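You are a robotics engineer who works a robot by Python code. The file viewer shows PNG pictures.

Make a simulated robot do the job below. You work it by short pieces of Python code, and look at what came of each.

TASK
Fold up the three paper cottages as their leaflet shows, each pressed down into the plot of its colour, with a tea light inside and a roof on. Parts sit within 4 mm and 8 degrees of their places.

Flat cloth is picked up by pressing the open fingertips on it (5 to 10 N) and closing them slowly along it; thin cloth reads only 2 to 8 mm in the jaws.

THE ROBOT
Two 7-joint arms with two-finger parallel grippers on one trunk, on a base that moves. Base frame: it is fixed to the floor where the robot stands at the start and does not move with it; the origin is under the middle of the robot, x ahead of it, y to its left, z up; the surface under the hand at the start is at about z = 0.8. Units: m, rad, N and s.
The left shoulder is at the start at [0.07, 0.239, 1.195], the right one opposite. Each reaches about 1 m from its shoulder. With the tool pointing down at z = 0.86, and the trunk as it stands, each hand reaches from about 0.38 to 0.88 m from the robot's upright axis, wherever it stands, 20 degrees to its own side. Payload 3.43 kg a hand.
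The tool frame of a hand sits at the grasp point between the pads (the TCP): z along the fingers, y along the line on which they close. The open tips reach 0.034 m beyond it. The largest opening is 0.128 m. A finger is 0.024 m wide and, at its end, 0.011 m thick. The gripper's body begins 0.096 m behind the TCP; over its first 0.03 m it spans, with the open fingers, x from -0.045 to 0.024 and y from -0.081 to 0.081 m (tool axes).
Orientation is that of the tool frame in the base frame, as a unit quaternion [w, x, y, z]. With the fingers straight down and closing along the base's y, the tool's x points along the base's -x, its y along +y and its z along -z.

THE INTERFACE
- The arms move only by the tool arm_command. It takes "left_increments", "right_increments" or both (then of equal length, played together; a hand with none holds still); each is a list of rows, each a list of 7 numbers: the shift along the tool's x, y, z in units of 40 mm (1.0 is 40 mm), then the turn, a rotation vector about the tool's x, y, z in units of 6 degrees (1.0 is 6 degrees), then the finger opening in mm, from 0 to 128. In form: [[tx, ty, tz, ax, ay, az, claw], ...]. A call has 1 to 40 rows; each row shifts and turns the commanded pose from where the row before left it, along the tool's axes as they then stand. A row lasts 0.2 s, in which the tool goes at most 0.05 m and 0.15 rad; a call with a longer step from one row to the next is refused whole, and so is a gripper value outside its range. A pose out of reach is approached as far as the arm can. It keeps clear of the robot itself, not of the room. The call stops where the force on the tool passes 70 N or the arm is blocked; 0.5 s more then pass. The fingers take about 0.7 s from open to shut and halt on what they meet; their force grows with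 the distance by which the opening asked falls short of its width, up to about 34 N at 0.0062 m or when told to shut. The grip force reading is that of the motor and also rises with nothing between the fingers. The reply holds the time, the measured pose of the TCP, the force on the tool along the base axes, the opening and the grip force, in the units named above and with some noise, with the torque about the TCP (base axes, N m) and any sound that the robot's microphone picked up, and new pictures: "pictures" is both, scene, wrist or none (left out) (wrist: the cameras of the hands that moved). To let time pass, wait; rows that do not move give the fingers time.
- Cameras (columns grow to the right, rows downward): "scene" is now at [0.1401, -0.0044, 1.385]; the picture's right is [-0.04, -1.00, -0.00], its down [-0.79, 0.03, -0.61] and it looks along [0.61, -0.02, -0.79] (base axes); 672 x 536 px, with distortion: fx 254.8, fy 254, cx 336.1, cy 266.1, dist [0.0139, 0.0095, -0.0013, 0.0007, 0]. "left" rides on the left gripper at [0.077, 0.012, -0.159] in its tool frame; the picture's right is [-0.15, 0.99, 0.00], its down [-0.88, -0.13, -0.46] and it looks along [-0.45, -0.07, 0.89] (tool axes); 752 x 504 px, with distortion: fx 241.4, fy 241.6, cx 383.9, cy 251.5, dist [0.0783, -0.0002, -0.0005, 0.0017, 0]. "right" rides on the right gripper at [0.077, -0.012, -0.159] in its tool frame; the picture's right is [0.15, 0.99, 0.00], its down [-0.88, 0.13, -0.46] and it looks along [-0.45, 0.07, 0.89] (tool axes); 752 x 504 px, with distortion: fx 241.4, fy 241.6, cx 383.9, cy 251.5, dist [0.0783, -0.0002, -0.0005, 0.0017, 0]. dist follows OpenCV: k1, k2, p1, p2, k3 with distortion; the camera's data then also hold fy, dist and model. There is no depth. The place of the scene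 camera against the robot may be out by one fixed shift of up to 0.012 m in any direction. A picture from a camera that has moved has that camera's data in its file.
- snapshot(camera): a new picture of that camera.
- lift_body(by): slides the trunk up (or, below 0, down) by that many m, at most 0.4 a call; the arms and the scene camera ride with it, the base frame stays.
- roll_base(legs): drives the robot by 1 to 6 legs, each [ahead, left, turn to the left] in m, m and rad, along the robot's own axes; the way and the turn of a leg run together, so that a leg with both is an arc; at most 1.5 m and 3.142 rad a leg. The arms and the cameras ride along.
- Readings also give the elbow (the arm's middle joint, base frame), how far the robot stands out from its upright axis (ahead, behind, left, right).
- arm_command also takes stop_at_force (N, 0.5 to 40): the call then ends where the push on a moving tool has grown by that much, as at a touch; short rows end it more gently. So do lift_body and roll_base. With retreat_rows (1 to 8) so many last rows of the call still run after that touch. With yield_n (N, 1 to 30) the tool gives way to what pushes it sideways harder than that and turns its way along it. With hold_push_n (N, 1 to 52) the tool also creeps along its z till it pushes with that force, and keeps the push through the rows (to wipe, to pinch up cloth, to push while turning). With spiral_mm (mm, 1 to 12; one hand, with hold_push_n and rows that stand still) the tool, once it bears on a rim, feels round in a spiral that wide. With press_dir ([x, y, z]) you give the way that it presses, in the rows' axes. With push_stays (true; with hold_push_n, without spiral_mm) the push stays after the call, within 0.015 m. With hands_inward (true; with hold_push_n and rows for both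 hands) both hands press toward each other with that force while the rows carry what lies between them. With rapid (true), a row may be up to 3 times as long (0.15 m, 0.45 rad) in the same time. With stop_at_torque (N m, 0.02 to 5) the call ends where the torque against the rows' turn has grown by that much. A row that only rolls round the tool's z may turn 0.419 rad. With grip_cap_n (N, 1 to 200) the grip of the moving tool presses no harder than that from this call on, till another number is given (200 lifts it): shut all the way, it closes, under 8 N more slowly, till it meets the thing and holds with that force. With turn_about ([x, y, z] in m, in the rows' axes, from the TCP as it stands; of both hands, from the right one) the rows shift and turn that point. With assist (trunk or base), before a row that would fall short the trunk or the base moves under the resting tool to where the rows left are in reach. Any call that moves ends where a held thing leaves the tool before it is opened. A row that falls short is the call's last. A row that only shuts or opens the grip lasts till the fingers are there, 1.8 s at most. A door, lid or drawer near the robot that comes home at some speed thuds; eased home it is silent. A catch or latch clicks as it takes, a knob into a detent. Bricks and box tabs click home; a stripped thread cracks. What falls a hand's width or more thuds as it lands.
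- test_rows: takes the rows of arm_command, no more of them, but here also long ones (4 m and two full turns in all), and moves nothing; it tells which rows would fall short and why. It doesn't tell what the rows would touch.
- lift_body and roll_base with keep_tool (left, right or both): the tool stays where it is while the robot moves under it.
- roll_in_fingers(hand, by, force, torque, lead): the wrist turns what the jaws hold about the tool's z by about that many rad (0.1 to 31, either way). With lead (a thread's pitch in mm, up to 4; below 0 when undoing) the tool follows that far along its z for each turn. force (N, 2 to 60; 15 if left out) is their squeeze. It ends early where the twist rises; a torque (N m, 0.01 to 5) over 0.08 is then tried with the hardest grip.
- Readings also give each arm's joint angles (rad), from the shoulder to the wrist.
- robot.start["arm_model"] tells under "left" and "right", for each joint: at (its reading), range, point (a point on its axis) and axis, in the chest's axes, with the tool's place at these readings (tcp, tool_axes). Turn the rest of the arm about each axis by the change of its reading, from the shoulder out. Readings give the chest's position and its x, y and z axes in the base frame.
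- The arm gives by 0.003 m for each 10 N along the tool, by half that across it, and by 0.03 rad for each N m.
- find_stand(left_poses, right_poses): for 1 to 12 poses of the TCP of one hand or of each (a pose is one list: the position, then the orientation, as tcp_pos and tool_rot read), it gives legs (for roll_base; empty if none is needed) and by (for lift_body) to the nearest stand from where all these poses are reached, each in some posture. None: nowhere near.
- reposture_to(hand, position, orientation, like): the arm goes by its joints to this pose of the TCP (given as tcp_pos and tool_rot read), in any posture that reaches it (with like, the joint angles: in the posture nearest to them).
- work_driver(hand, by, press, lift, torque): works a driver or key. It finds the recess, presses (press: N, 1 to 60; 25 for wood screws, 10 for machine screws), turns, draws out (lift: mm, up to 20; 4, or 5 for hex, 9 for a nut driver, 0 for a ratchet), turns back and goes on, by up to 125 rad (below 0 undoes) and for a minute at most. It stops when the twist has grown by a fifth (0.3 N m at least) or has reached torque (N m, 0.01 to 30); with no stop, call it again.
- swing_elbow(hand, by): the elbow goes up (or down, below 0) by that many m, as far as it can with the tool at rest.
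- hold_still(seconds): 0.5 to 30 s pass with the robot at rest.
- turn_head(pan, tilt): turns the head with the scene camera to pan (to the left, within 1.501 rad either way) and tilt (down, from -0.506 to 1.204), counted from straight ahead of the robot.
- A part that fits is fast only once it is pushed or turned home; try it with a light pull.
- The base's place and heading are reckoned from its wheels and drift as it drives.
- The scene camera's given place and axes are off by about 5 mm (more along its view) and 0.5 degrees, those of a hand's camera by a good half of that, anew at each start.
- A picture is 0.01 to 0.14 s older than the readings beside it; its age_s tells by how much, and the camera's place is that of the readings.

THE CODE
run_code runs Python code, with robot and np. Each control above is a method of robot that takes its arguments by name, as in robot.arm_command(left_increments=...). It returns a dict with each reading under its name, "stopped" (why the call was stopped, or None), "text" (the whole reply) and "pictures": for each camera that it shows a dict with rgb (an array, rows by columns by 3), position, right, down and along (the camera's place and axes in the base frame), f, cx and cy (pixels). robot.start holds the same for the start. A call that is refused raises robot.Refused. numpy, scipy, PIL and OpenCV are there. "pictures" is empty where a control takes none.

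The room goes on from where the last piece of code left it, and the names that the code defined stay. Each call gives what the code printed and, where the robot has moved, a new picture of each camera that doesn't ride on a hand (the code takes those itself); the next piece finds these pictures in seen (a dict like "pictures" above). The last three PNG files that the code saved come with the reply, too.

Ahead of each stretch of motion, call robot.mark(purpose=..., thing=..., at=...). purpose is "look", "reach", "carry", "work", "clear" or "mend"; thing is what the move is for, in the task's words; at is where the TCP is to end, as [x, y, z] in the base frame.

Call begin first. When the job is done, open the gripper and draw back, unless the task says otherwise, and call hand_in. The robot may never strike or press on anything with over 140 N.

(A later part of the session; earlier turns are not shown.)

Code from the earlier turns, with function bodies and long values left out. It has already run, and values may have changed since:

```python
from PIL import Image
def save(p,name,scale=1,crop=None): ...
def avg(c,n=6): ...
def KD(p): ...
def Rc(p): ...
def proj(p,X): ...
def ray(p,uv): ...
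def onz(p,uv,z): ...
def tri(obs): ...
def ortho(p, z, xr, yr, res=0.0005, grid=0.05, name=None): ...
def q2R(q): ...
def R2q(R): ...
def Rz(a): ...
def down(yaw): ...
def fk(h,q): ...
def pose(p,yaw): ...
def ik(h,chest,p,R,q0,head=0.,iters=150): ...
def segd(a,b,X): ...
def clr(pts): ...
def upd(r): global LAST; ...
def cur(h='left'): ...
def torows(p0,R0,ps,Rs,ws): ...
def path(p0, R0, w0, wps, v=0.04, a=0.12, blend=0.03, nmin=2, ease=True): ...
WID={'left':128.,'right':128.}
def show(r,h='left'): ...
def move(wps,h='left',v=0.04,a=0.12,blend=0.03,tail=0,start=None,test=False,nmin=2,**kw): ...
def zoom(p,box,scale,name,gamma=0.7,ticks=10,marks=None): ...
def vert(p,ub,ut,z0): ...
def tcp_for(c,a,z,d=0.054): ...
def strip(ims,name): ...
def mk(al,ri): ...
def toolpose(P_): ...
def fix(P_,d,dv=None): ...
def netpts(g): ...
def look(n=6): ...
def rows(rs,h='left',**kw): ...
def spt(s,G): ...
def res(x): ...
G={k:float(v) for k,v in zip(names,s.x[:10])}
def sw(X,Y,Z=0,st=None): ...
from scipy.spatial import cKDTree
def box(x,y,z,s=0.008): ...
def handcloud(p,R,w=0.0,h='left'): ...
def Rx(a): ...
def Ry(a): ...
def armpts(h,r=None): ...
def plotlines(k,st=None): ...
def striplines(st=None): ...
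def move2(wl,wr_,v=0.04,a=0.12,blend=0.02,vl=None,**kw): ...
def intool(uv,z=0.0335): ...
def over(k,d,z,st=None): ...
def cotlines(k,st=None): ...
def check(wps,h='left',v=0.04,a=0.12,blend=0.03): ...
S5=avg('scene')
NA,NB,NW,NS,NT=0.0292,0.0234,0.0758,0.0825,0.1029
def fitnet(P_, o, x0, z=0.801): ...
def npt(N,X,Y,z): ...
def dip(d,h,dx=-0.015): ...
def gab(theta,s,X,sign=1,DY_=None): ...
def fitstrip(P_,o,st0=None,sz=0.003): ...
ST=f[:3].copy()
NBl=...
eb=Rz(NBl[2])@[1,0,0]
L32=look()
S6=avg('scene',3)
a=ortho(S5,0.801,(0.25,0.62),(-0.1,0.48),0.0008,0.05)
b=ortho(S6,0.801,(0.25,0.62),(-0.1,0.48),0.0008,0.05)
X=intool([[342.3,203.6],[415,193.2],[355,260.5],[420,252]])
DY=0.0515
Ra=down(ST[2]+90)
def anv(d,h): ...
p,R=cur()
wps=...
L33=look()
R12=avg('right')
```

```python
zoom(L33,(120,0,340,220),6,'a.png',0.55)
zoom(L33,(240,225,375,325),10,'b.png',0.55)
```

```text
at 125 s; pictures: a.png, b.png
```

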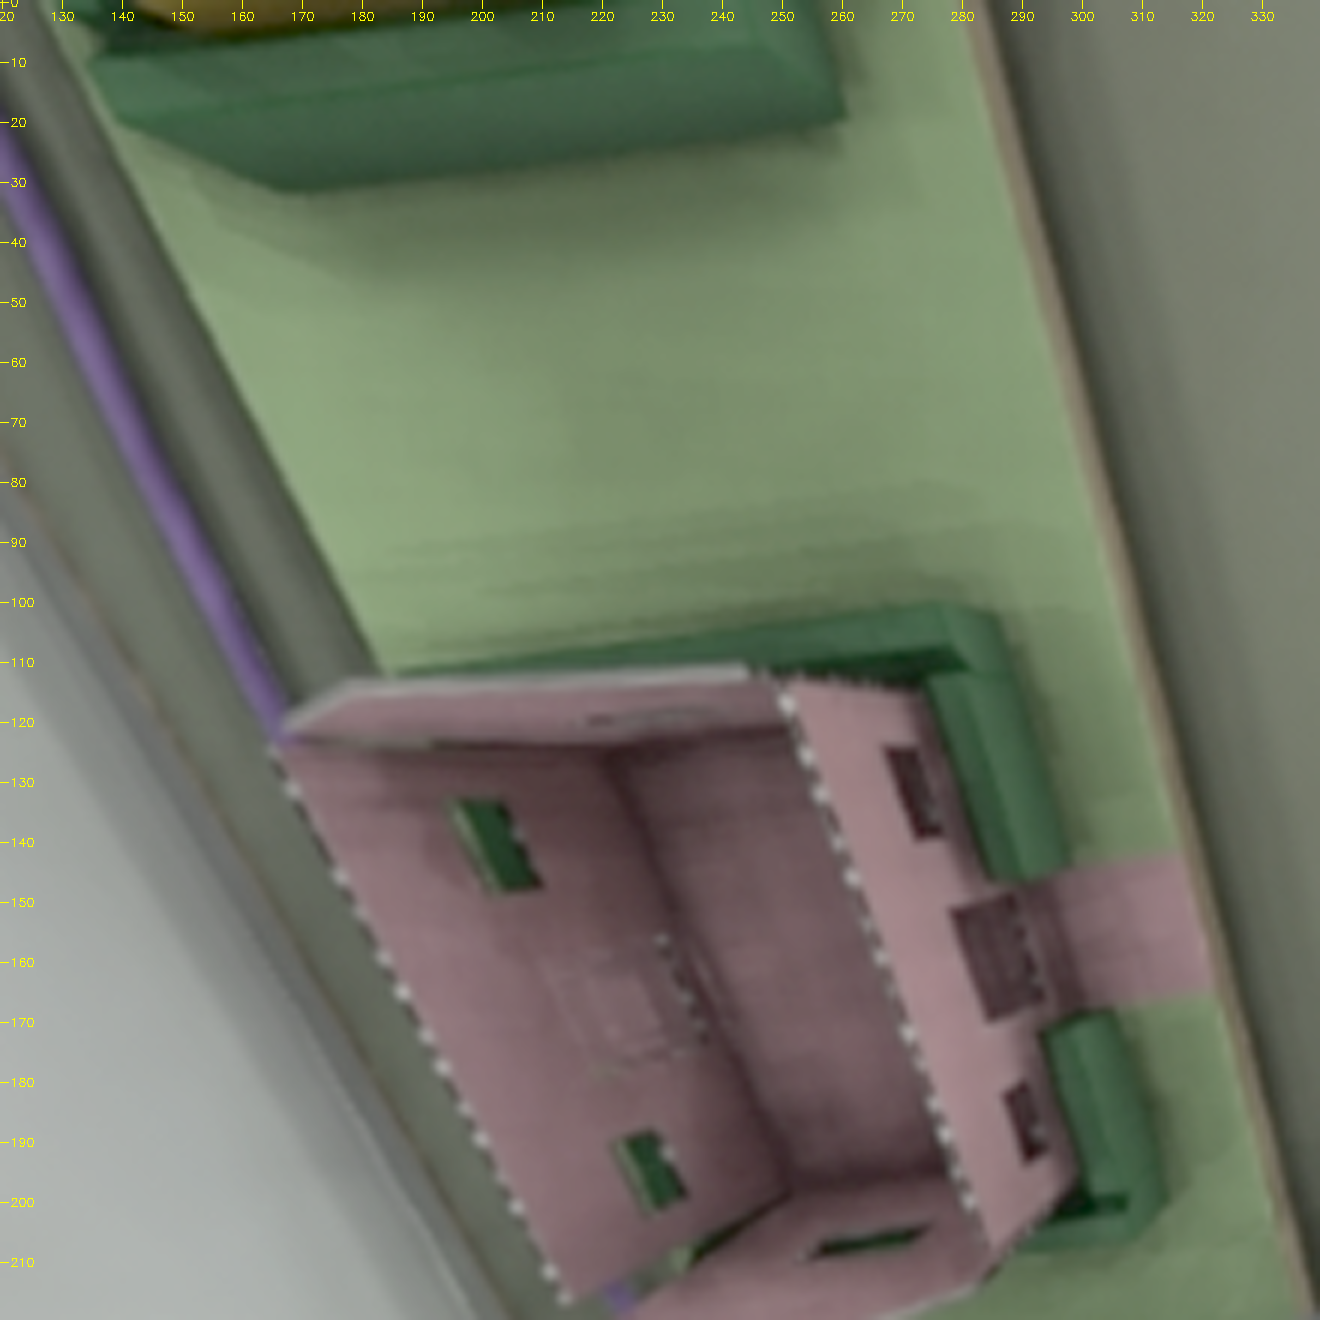

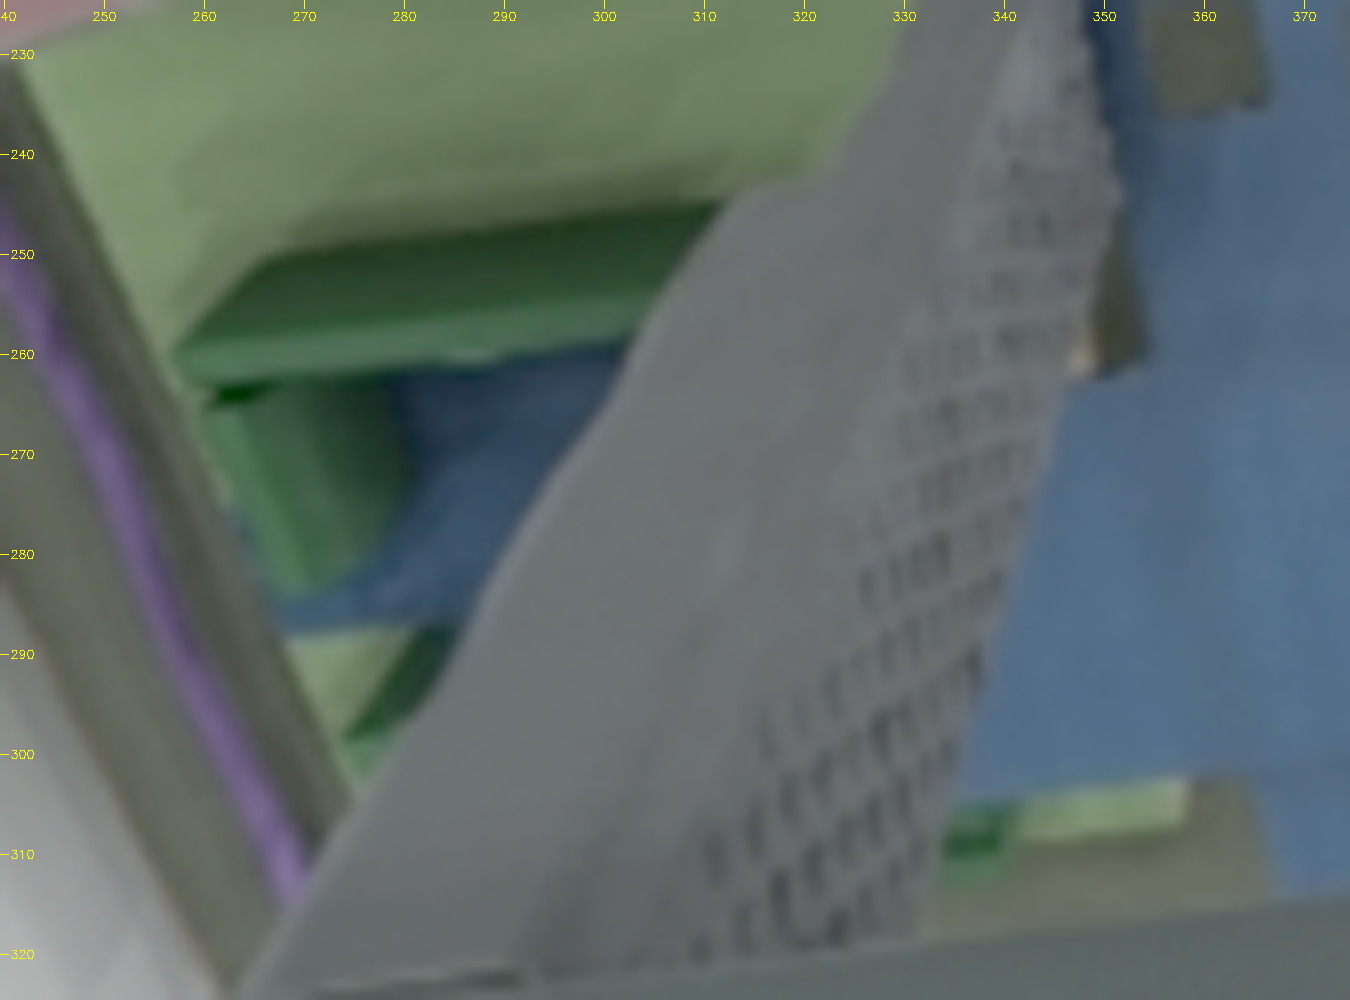

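```python
L34=look(6); print(cur(), WID)
R20=avg('right',6)
save(L34,'a.png') if False else None
zoom(L34,(100,0,480,330),3,'a.png',marks=striplines())
zoom(R20,(330,110,560,290),5,'b.png')
print(anv(0.032,-0.012),anv(0.032,0.010),anv(0.027,0.0165),anv(0.003,0.0165))
print(np.degrees(np.arctan2(-Ra[0,1],Ra[1,1])))
```

```text
(array([ 0.7395, -0.2579,  0.8814]), array([[-0.1071, -0.9942,  0.0034],
       [-0.9943,  0.1071,  0.0006],
       [-0.0009, -0.0033, -1.    ]])) {'left': 45.0, 'right': 0.0}
[ 0.7382 -0.2578  0.8784] [ 0.7382 -0.2578  0.8564] [ 0.7431 -0.2584  0.8499] [ 0.767  -0.2611  0.8499]
83.61636187464003
at 125 s; pictures: a.png, b.png
```

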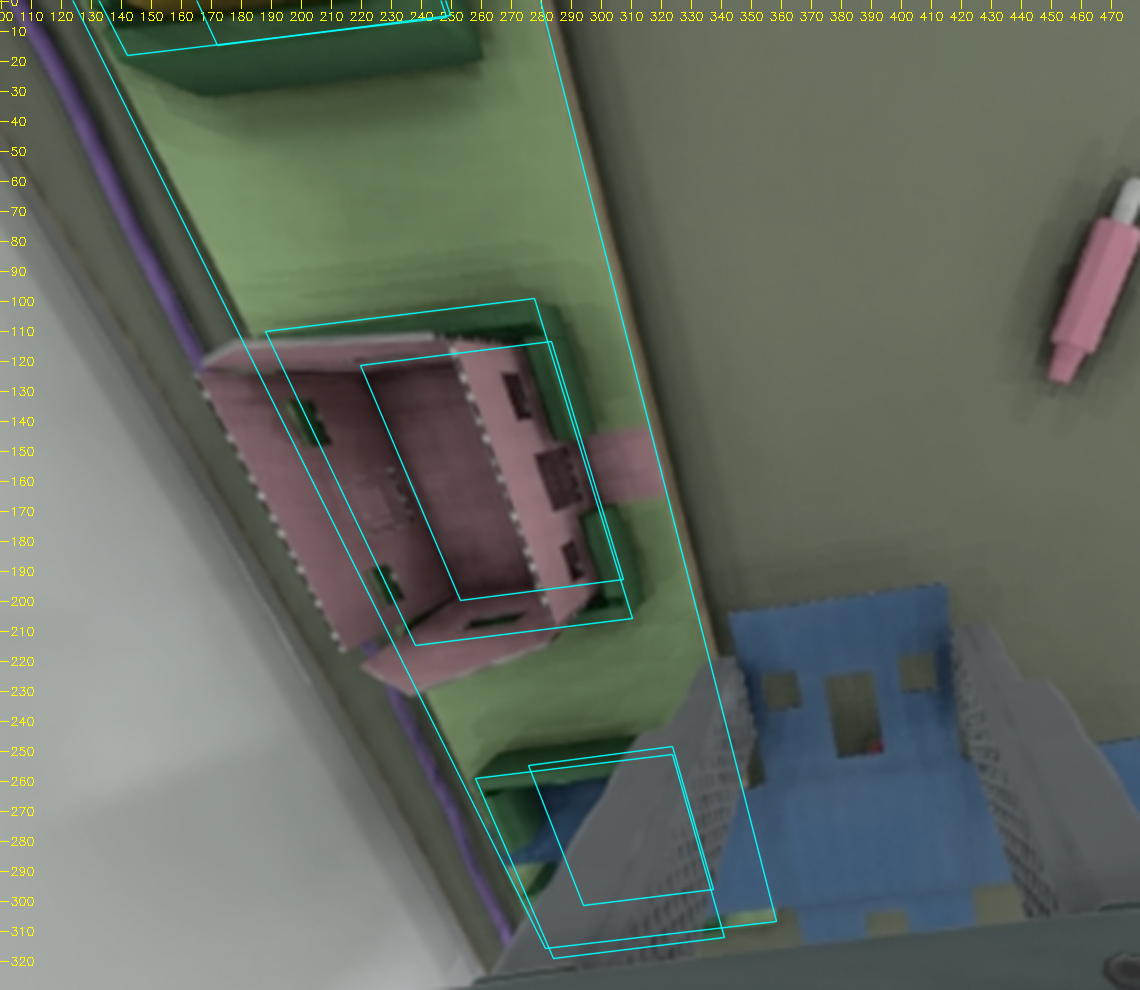

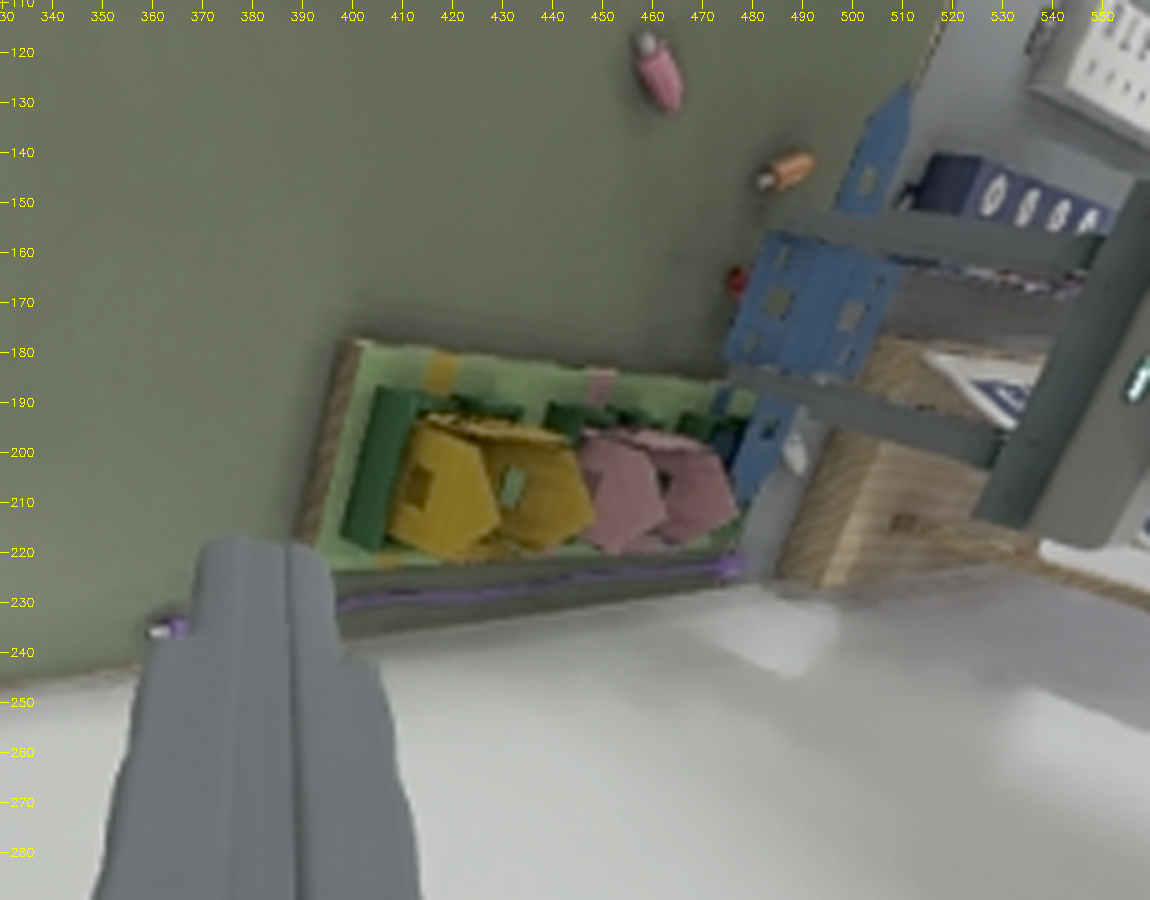

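```python
wps=[(anv(0.032,0.010),Ra,45),(anv(0.027,0.0165),Ra,45),(anv(0.0035,0.0165),Ra,45)]
check(wps,v=0.005,blend=0.003)
robot.mark(purpose='work',thing='blue cottage sheet',at=list(map(float,wps[-1][0])))
r=move(wps,v=0.0045,blend=0.003,tail=3,stop_at_force=8)
L35=look(6); R21=avg('right',6)
zoom(L35,(200,130,520,340),4,'a.png',marks=[[cur()[0]+cur()[1]@gab(th,s,X,sign=-1) for s,X in ((0,-NB),(0.053,-NB),(0.0737,0),(0.053,NB),(0,NB))] for th in (60,80,90)])
zoom(R21,(400,130,540,250),8,'b.png')
```

```text
min clearance: leaflet, poster, wall, other hand, arm axis-leaflet, arm axis-poster [0.097 0.195 0.066 0.347 0.139 0.25 ] ik err 0.0 q [ 1.09  0.4  -1.5   1.23 -1.95  1.32 -0.72]
14 every row is in reach
t 128.6 stopped None p [ 0.7635 -0.2617  0.8497] yaw 83.27 zax [ 0.001  0.001 -1.   ] F [-0.1, 0.8, 0.1] T [-0.01, 0.06, 0.02] w 0.0569 gf 9.9
   > left joints allow a turn about the tool's z of: [2.269, -4.189]
at 129 s; pictures: scene, a.png, b.png
```

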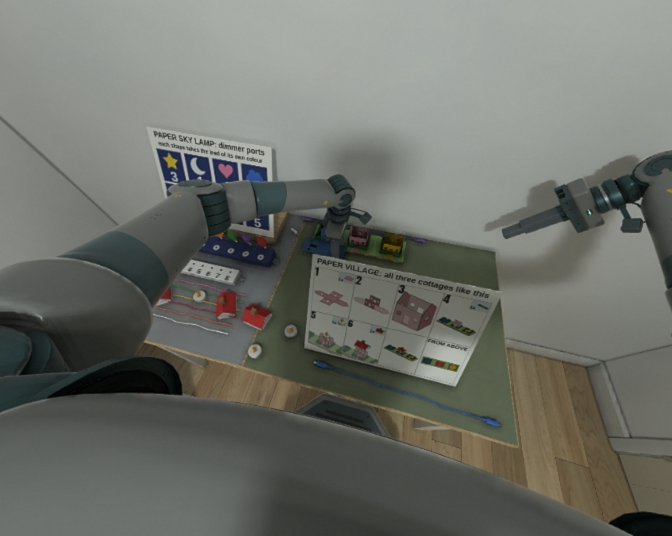

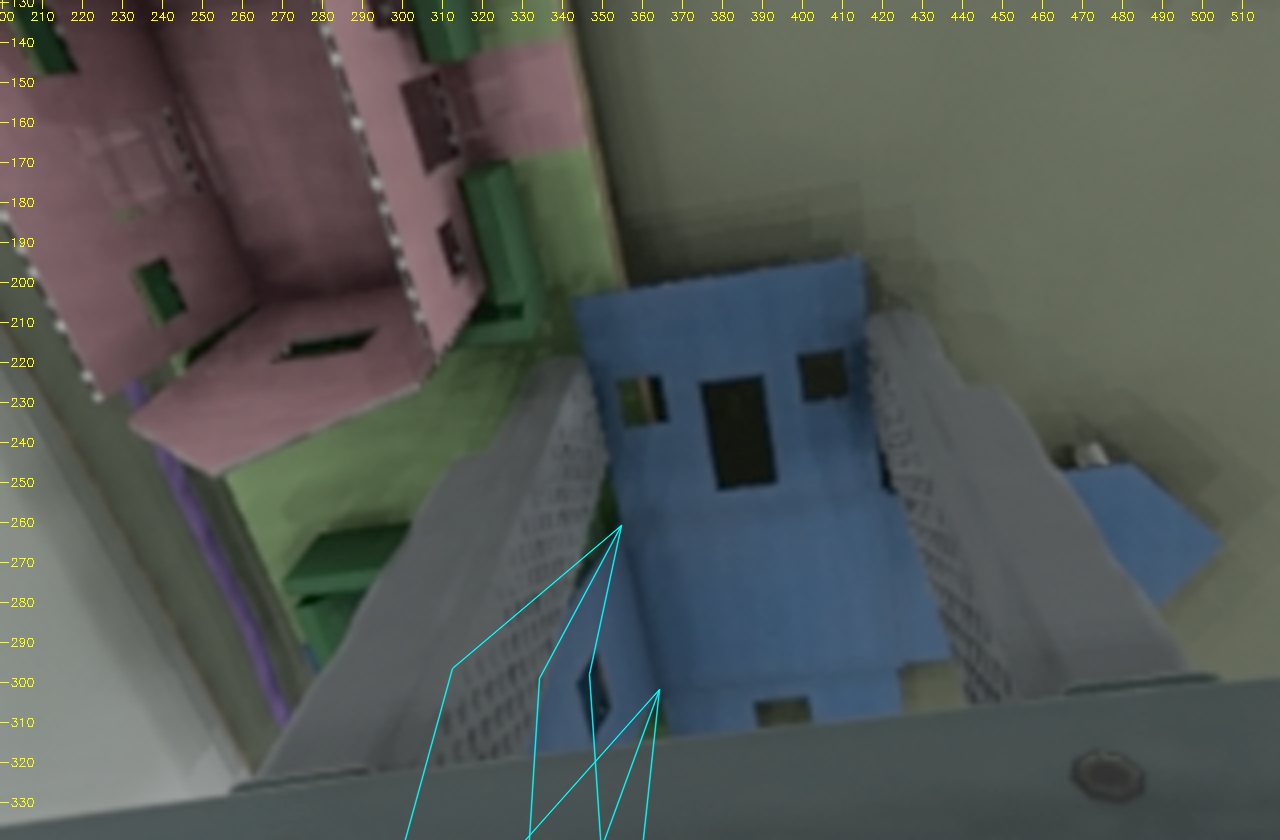

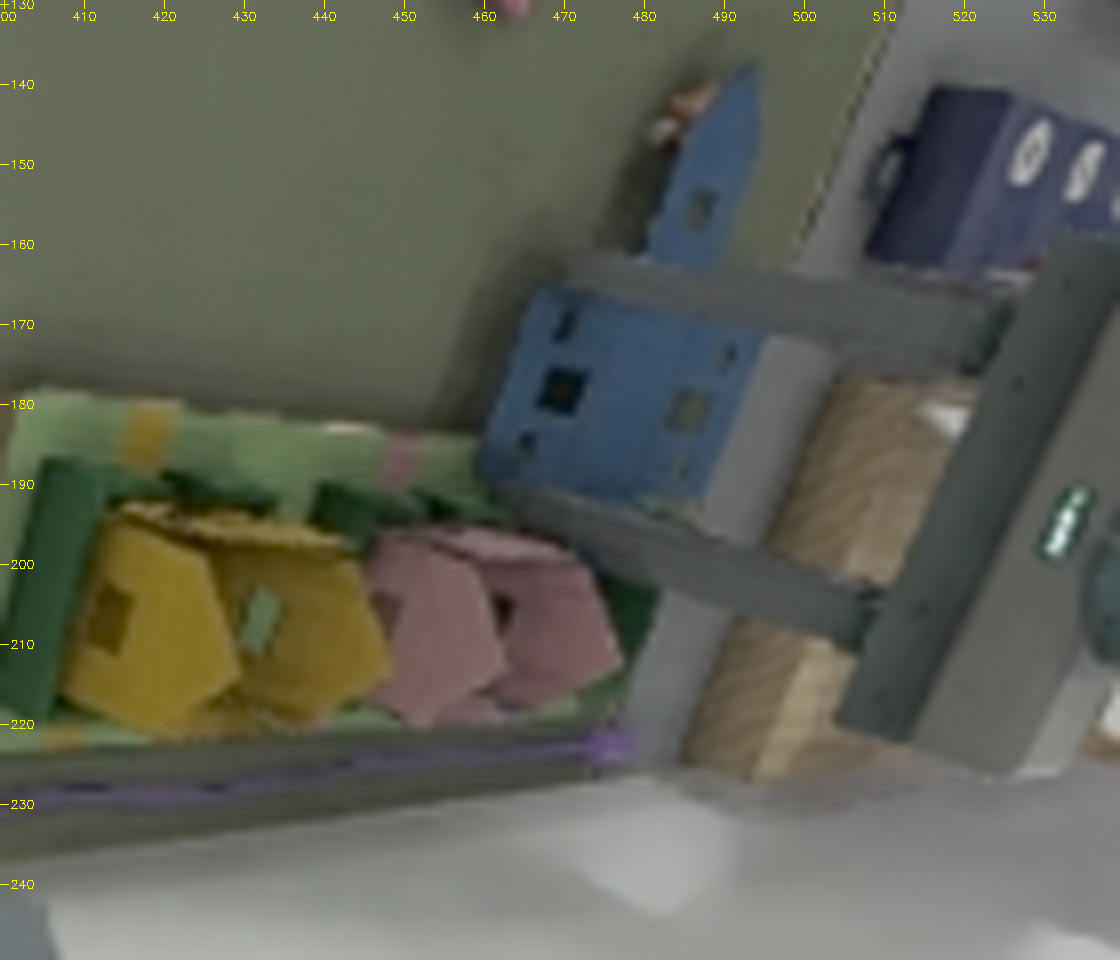

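```python
print(cur())
def onplane(P_,uv,p0,n):
    d=ray(P_,uv); t=((p0-P_['position'])@n)/(d@n); return P_['position']+d*t[:,None]
def tostrip(X,st=None):
    st=ST if st is None else st
    return (np.asarray(X)-[st[0],st[1],G['zs']])@Rz(st[2])
# pink gable window, in strip coords
for Y in (0.030,0.032):
    print(tostrip(onplane(L35,[(268,219.5),(271,215),(294,212),(290,217),(254,248),(232,236),(304,225)],sw(0,Y,0),Rz(ST[2])[:,1])).round(4))
p,R=cur()
mk=[[p+R@gab(th,s,X,sign=-1) for s,X in ((0.024,-0.007),(0.039,-0.007),(0.039,0.007),(0.024,0.007),(0.024,-0.007))] for th in (70,80,90)]
mk+=[[p+R@gab(80,0,X,sign=-1) for X in (-NB,NB)]]
zoom(L35,(320,240,400,325),12,'a.png',marks=mk)
zoom(L35,(320,240,400,325),12,'b.png')
```

```text
(array([ 0.765 , -0.2628,  0.8496]), array([[-0.1154, -0.9933,  0.0005],
       [-0.9933,  0.1154,  0.0029],
       [-0.003 , -0.0001, -1.    ]]))
[[ 0.0103  0.03    0.0313]
 [ 0.0126  0.03    0.0209]
 [-0.0046  0.03    0.0213]
 [-0.0056  0.03    0.0325]
 [-0.0031  0.03    0.0791]
 [ 0.0215  0.03    0.0558]
 [-0.0215  0.03    0.0534]]
[[ 0.0141  0.032   0.0244]
 [ 0.0164  0.032   0.0135]
 [-0.0015  0.032   0.0139]
 [-0.0025  0.032   0.0256]
 [ 0.0001  0.032   0.0742]
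 [ 0.0257  0.032   0.05  ]
 [-0.0191  0.032   0.0474]]
at 129 s; pictures: a.png, b.png
```

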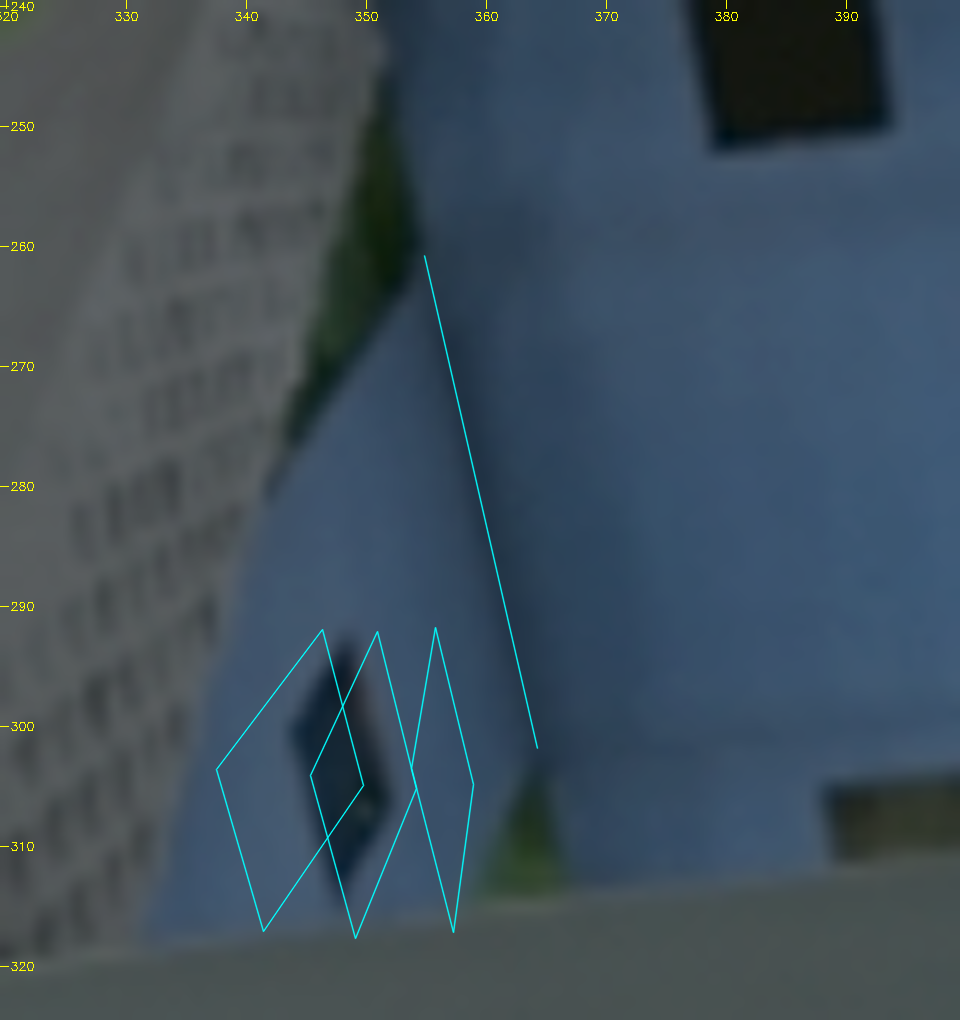

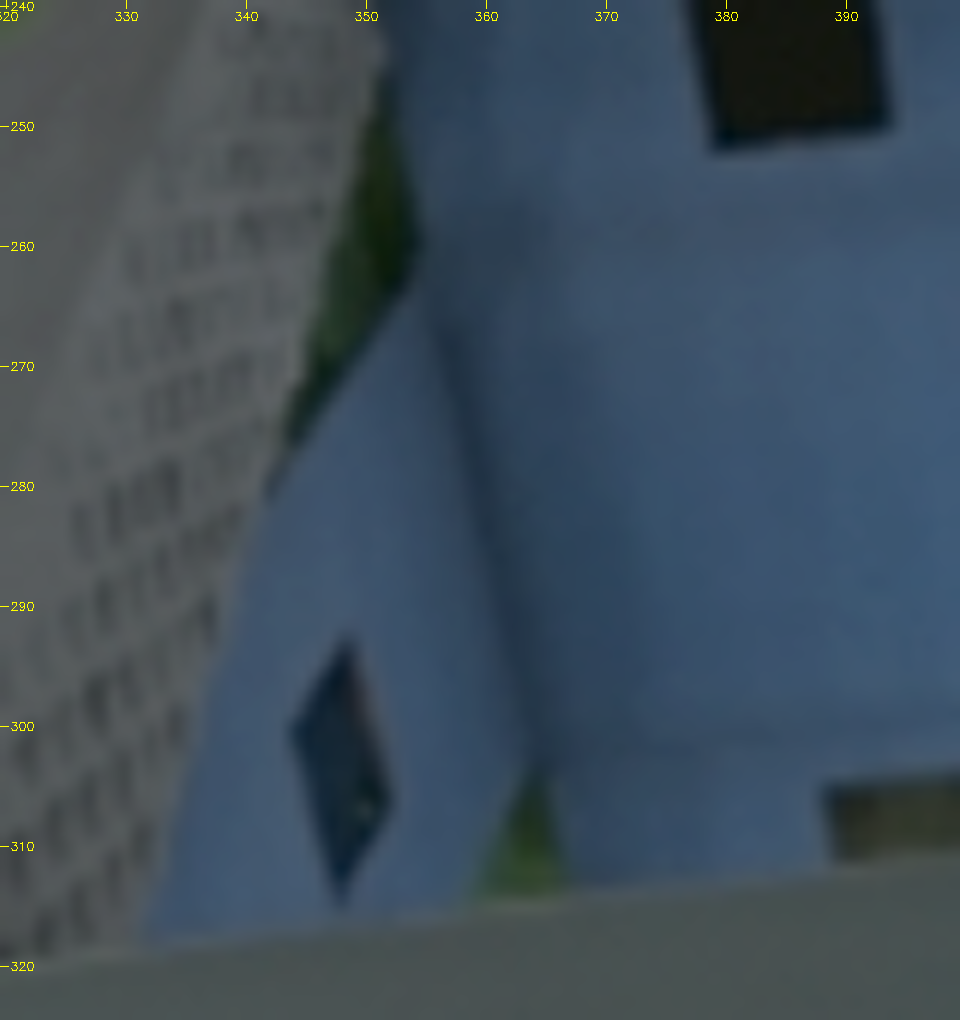

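```python
p,R=cur()
robot.mark(purpose='work',thing='blue cottage sheet',at=list(map(float,p-0.003*R[:,1])))
r=rows([[0,-0.0015/0.04,0,0,0,0,45]]*2+[[0,0,0,0,0,0,45]]*2,stop_at_force=6)
L36=look(6); p,R=cur(); print(p)
mk=[[p+R@gab(th,s,X,sign=-1) for s,X in ((0,-NB),(0.053,-NB))] for th in (70,80,90)]
zoom(L36,(320,240,400,325),12,'a.png',marks=mk)
zoom(L36,(100,0,480,330),3,'b.png',marks=striplines())
```

```text
t 129.6 stopped None p [ 0.7679 -0.261   0.8491] yaw 83.27 zax [ 0.001  0.001 -1.   ] F [-1.1, 0.7, 0.3] T [-0.02, 0.02, 0.01] w 0.0569 gf 9.6
   > left joints allow a turn about the tool's z of: [2.269, -4.189]
[ 0.7671 -0.26    0.8508]
at 130 s; pictures: scene, a.png, b.png
```

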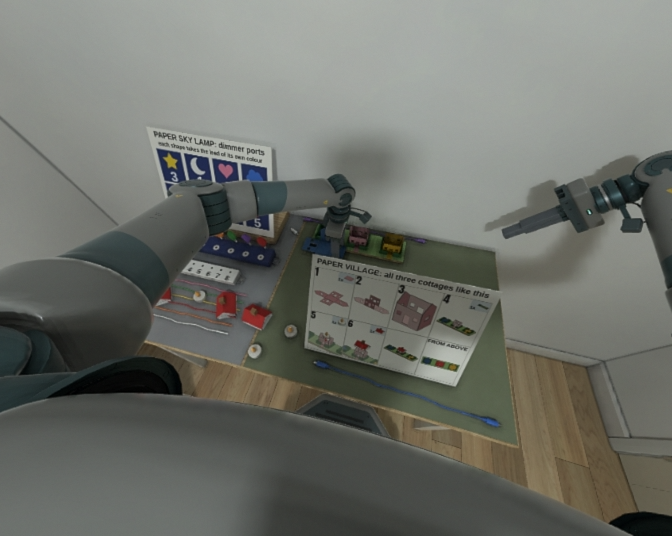

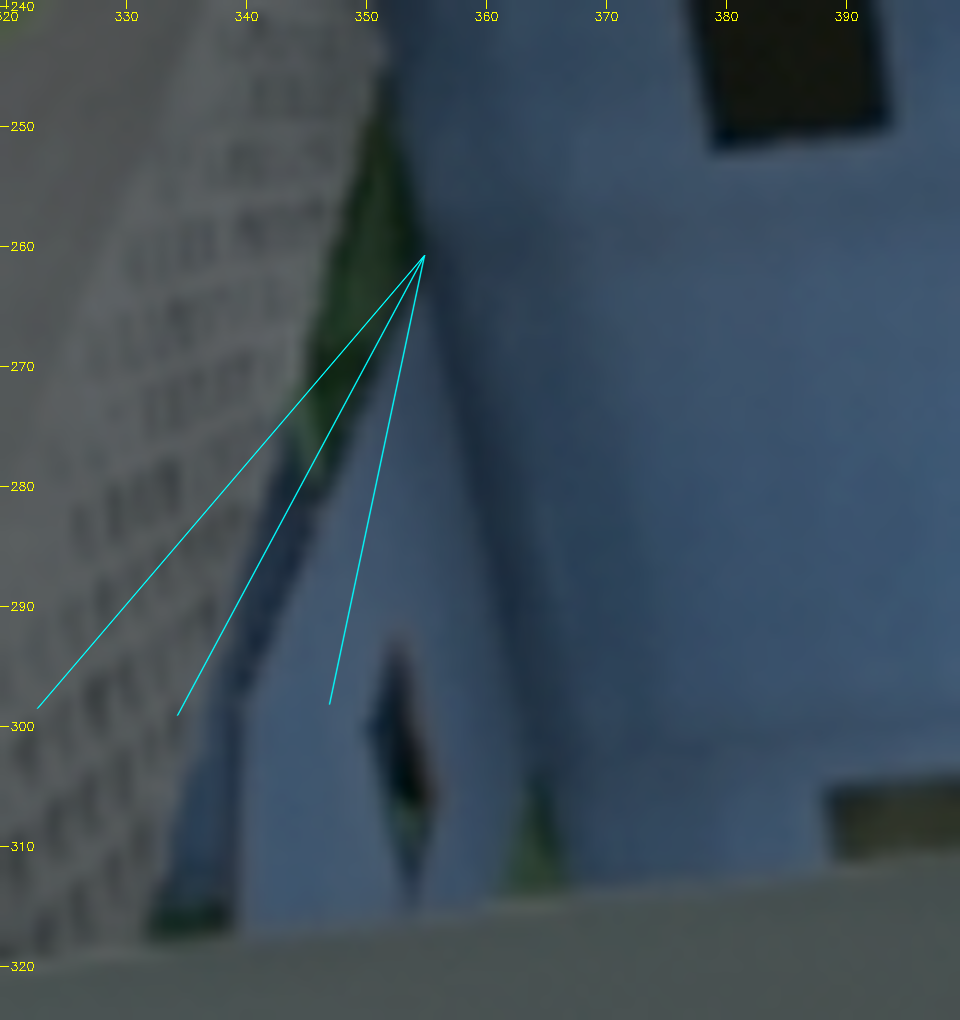

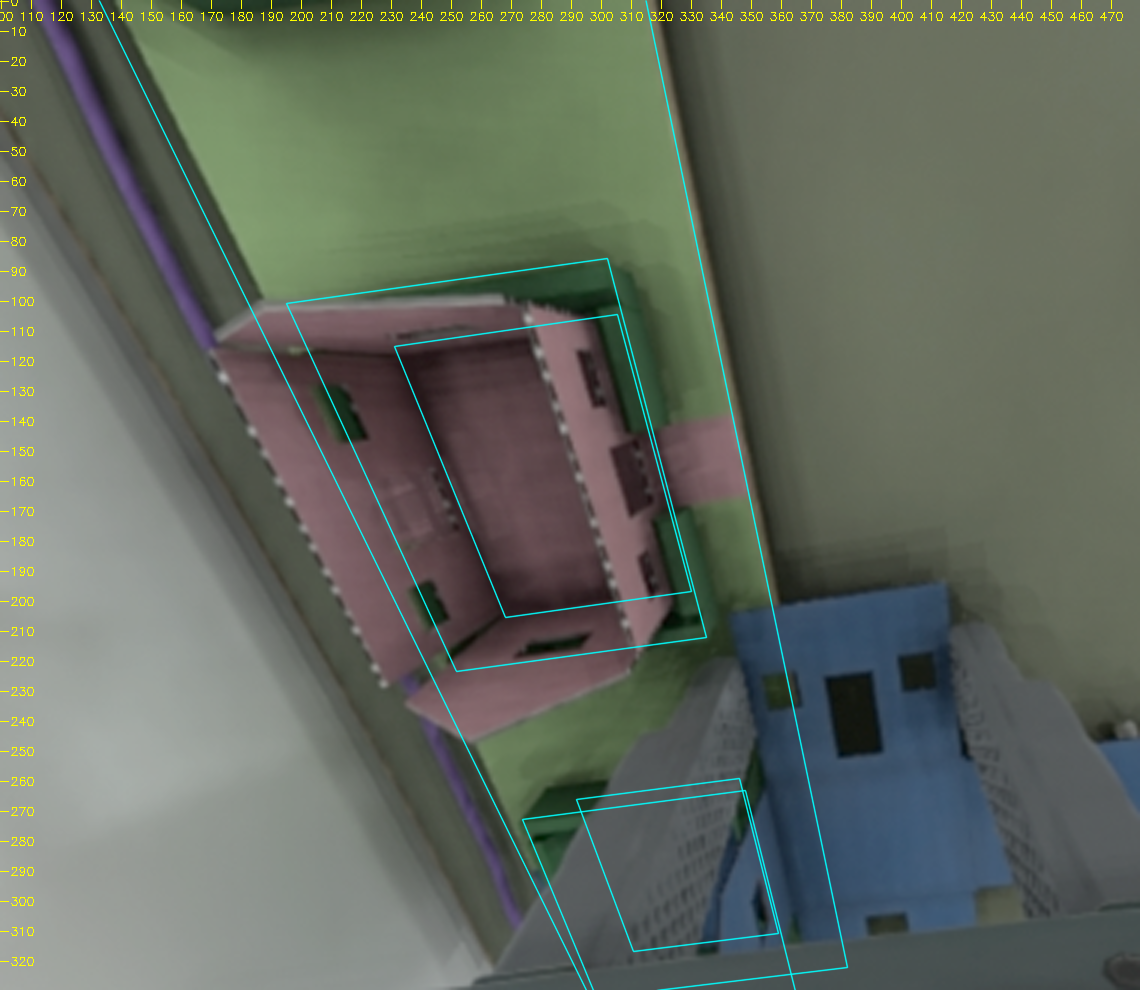

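```python
def netat(X,Y,rel,z):
    R_=down(ST[2]+rel); p=sw(X,Y,0)+DY*R_[:,0]; p[2]=z; return (p,R_,45)
wps=[(anv(0.012,0.009),Ra,45),(anv(0.015,-0.016),Ra,45),netat(-0.045,0.133,50,0.886),netat(-0.002,0.134,0,0.882)]
# clearance of the sheet from the pink cottage and the wall
p0,R0=cur(); ps,Rs,ws=path(p0,R0,45,wps,0.01,0.05,0.012)
pk=np.concatenate([np.linspace(a,b,20) for L in cotlines(0) for a,b in zip(L[:-1],L[1:])]); TK=cKDTree(pk)
npts=[gab(42,s,X,-1) for s,X in ((0.053,-NB),(0.053,NB),(0.0737,0),(0.063,0.012),(0.063,-0.012),(0.025,NB),(0.025,-NB))]+[gab(0,0.0737,0,1)]+[[-DY+sx*NW,sy*NA,0.0335] for sx in (-1,1) for sy in (-1,1)]+[[sx*0.012,-0.04,z] for sx in(-1,1) for z in (0.034,0.0)]
npts=np.array(npts,float)
o=np.array([[TK.query(p+npts@R.T)[0].min(),(0.942+0.09*(p+npts@R.T)[:,1]-(p+npts@R.T)[:,0]).min()] for p,R in zip(ps,Rs)]); print(o.min(0),o[:,0].argmin(),len(o))
check(wps,v=0.015,a=0.11,blend=0.008)
```

```text
[0.0149 0.0112] 0 38
min clearance: leaflet, poster, wall, other hand, arm axis-leaflet, arm axis-poster [0.097 0.083 0.067 0.347 0.149 0.199] ik err 0.0 q [ 1.21  0.53 -1.62  1.27 -1.81  1.26 -2.37]
19 every row is in reach
at 130 s; pictures: scene
```

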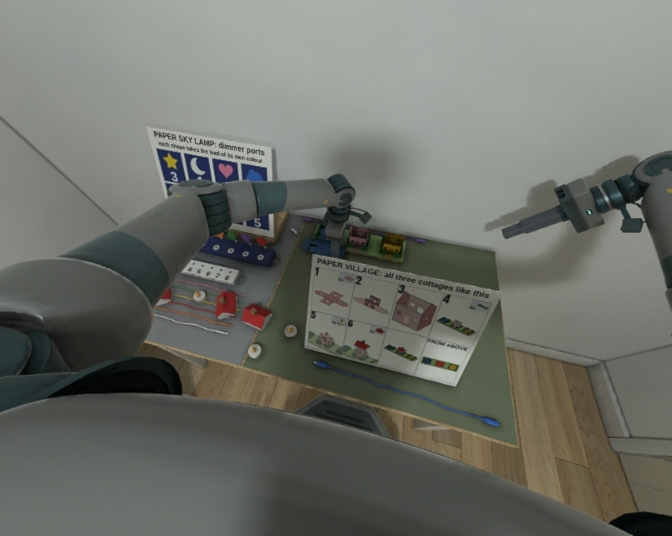

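```python
robot.mark(purpose='carry',thing='blue cottage sheet',at=list(map(float,wps[-1][0])))
r=move(wps,v=0.015,a=0.11,blend=0.008,stop_at_force=None) if False else move(wps,v=0.015,a=0.11,blend=0.008,tail=1)
L37=look(8); R22=avg('right',6); p,R=cur(); print(p, tostrip(p-DY*R[:,0]))
mk=[[p+R@gab(th,s,X,sign=-1) for s,X in ((0,-NB),(0.053,-NB),(0.0737,0),(0.053,NB),(0,NB))] for th in (35,45)]
zoom(L37,(100,130,520,340),3,'a.png',marks=mk)
zoom(L37,(100,130,520,340),3,'b.png',marks=striplines())
zoom(R22,(400,140,540,260),8,'c.png')
```

```text
t 133.9 stopped None p [ 0.7872 -0.1895  0.8808] yaw -6.54 zax [-0.002 -0.006 -1.   ] F [-0.8, -0.4, 0.1] T [-0.02, 0.0, -0.02] w 0.0569 gf 9.5
   > left joints allow a turn about the tool's z of: [0.524, -5.934]
[ 0.7858 -0.1897  0.8811] [-0.0015  0.133   0.0688]
at 134 s; pictures: scene, a.png, b.png, c.png
```

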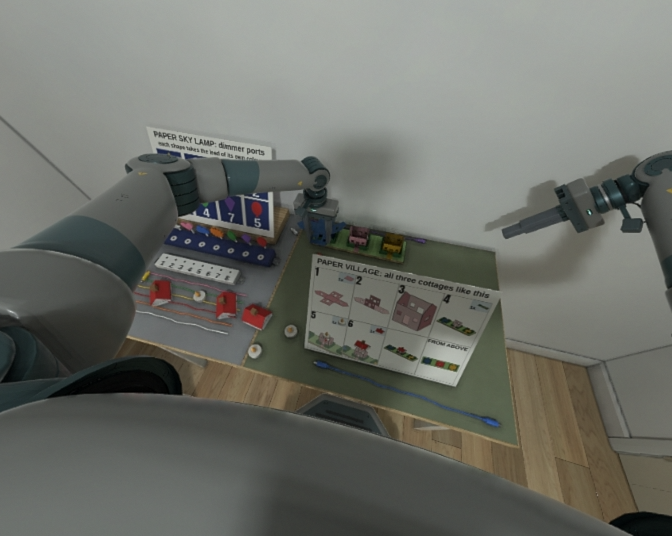

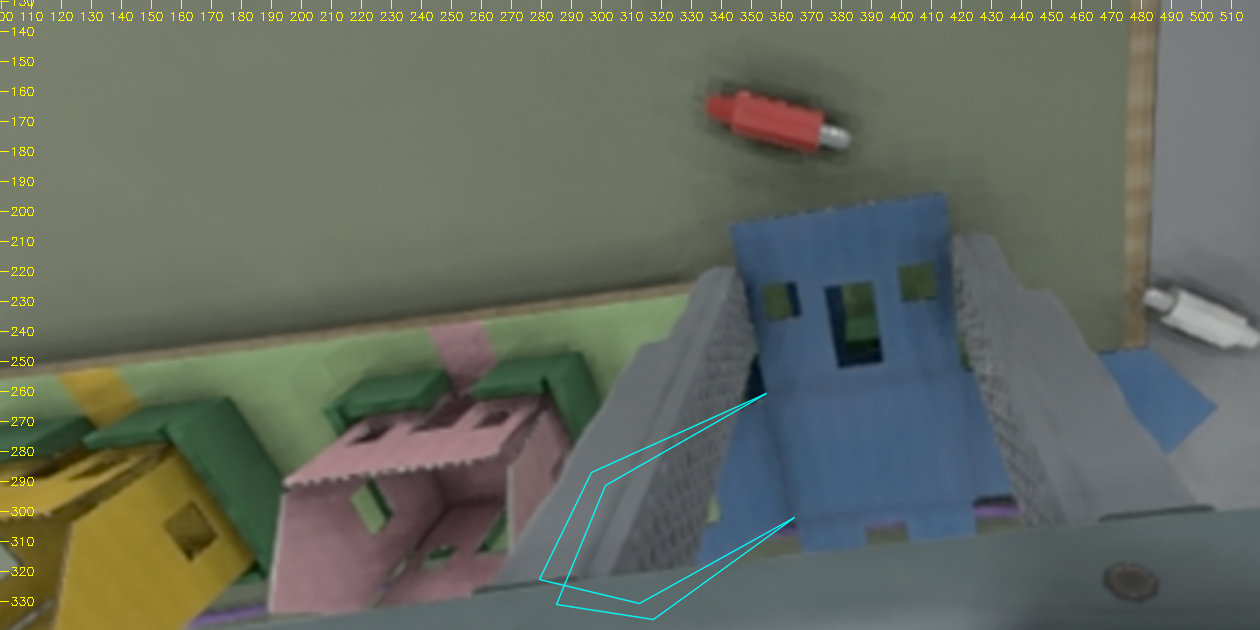

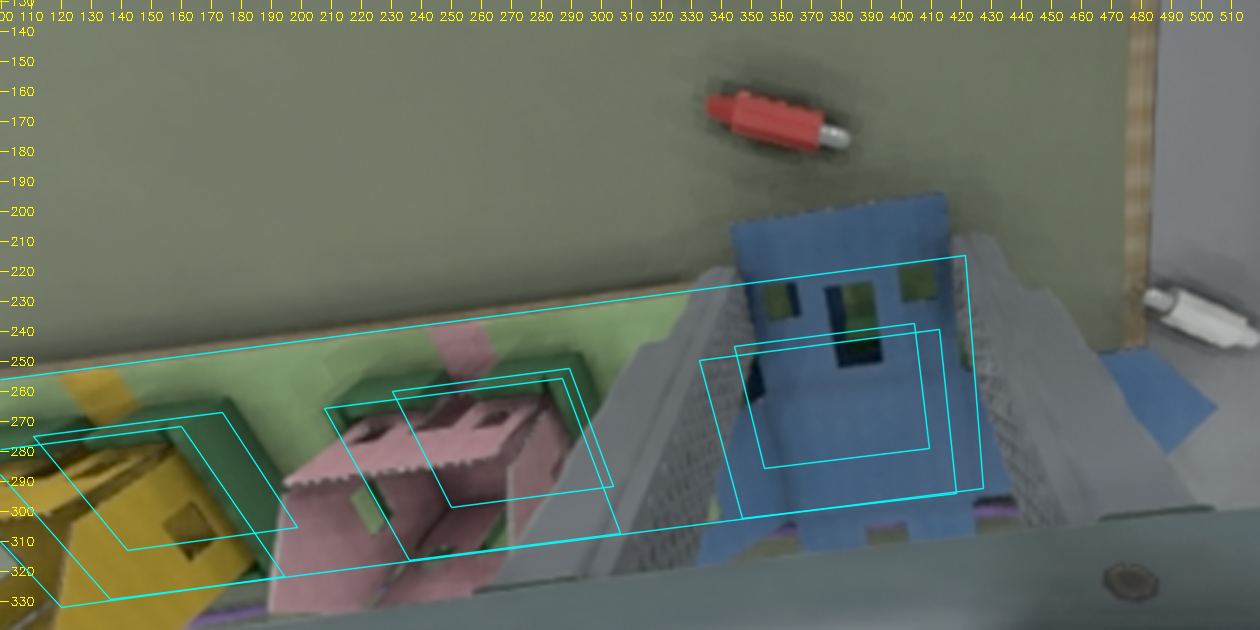

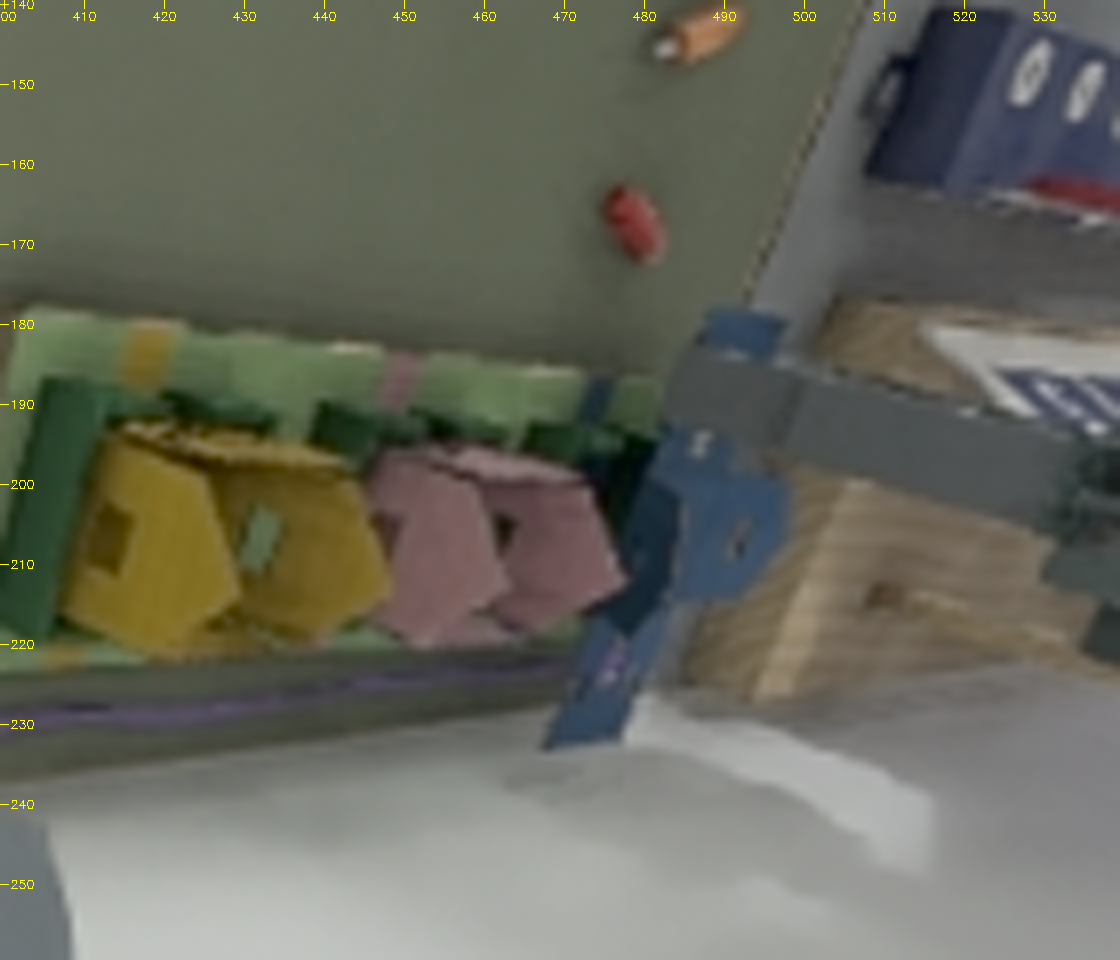

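```python
p,R=cur()
mk=[[p+R@gab(th,s,X,sign=-1) for s,X in ((0.053,-NB),(0.0737,0),(0.053,NB))] for th in (30,40,50)]
mk+=[[p+R@np.array([-DY+sx*NW,sy*NA,0.0335]) for sx,sy in ((1,1),(1,-1),(-1,-1),(-1,1),(1,1))]]+[[p+R@gab(0,s,X,sign=1) for s,X in ((0,-NB),(0.053,-NB),(0.0737,0),(0.053,NB),(0,NB))]]+cotlines(0)
zoom(R22,(440,170,510,240),14,'c.png',marks=mk)
zoom(L37,(100,220,330,335),6,'a.png',gamma=0.6)
zoom(L37,(320,200,450,320),9,'b.png',gamma=0.5)
```

```text
at 134 s; pictures: c.png, a.png, b.png
```

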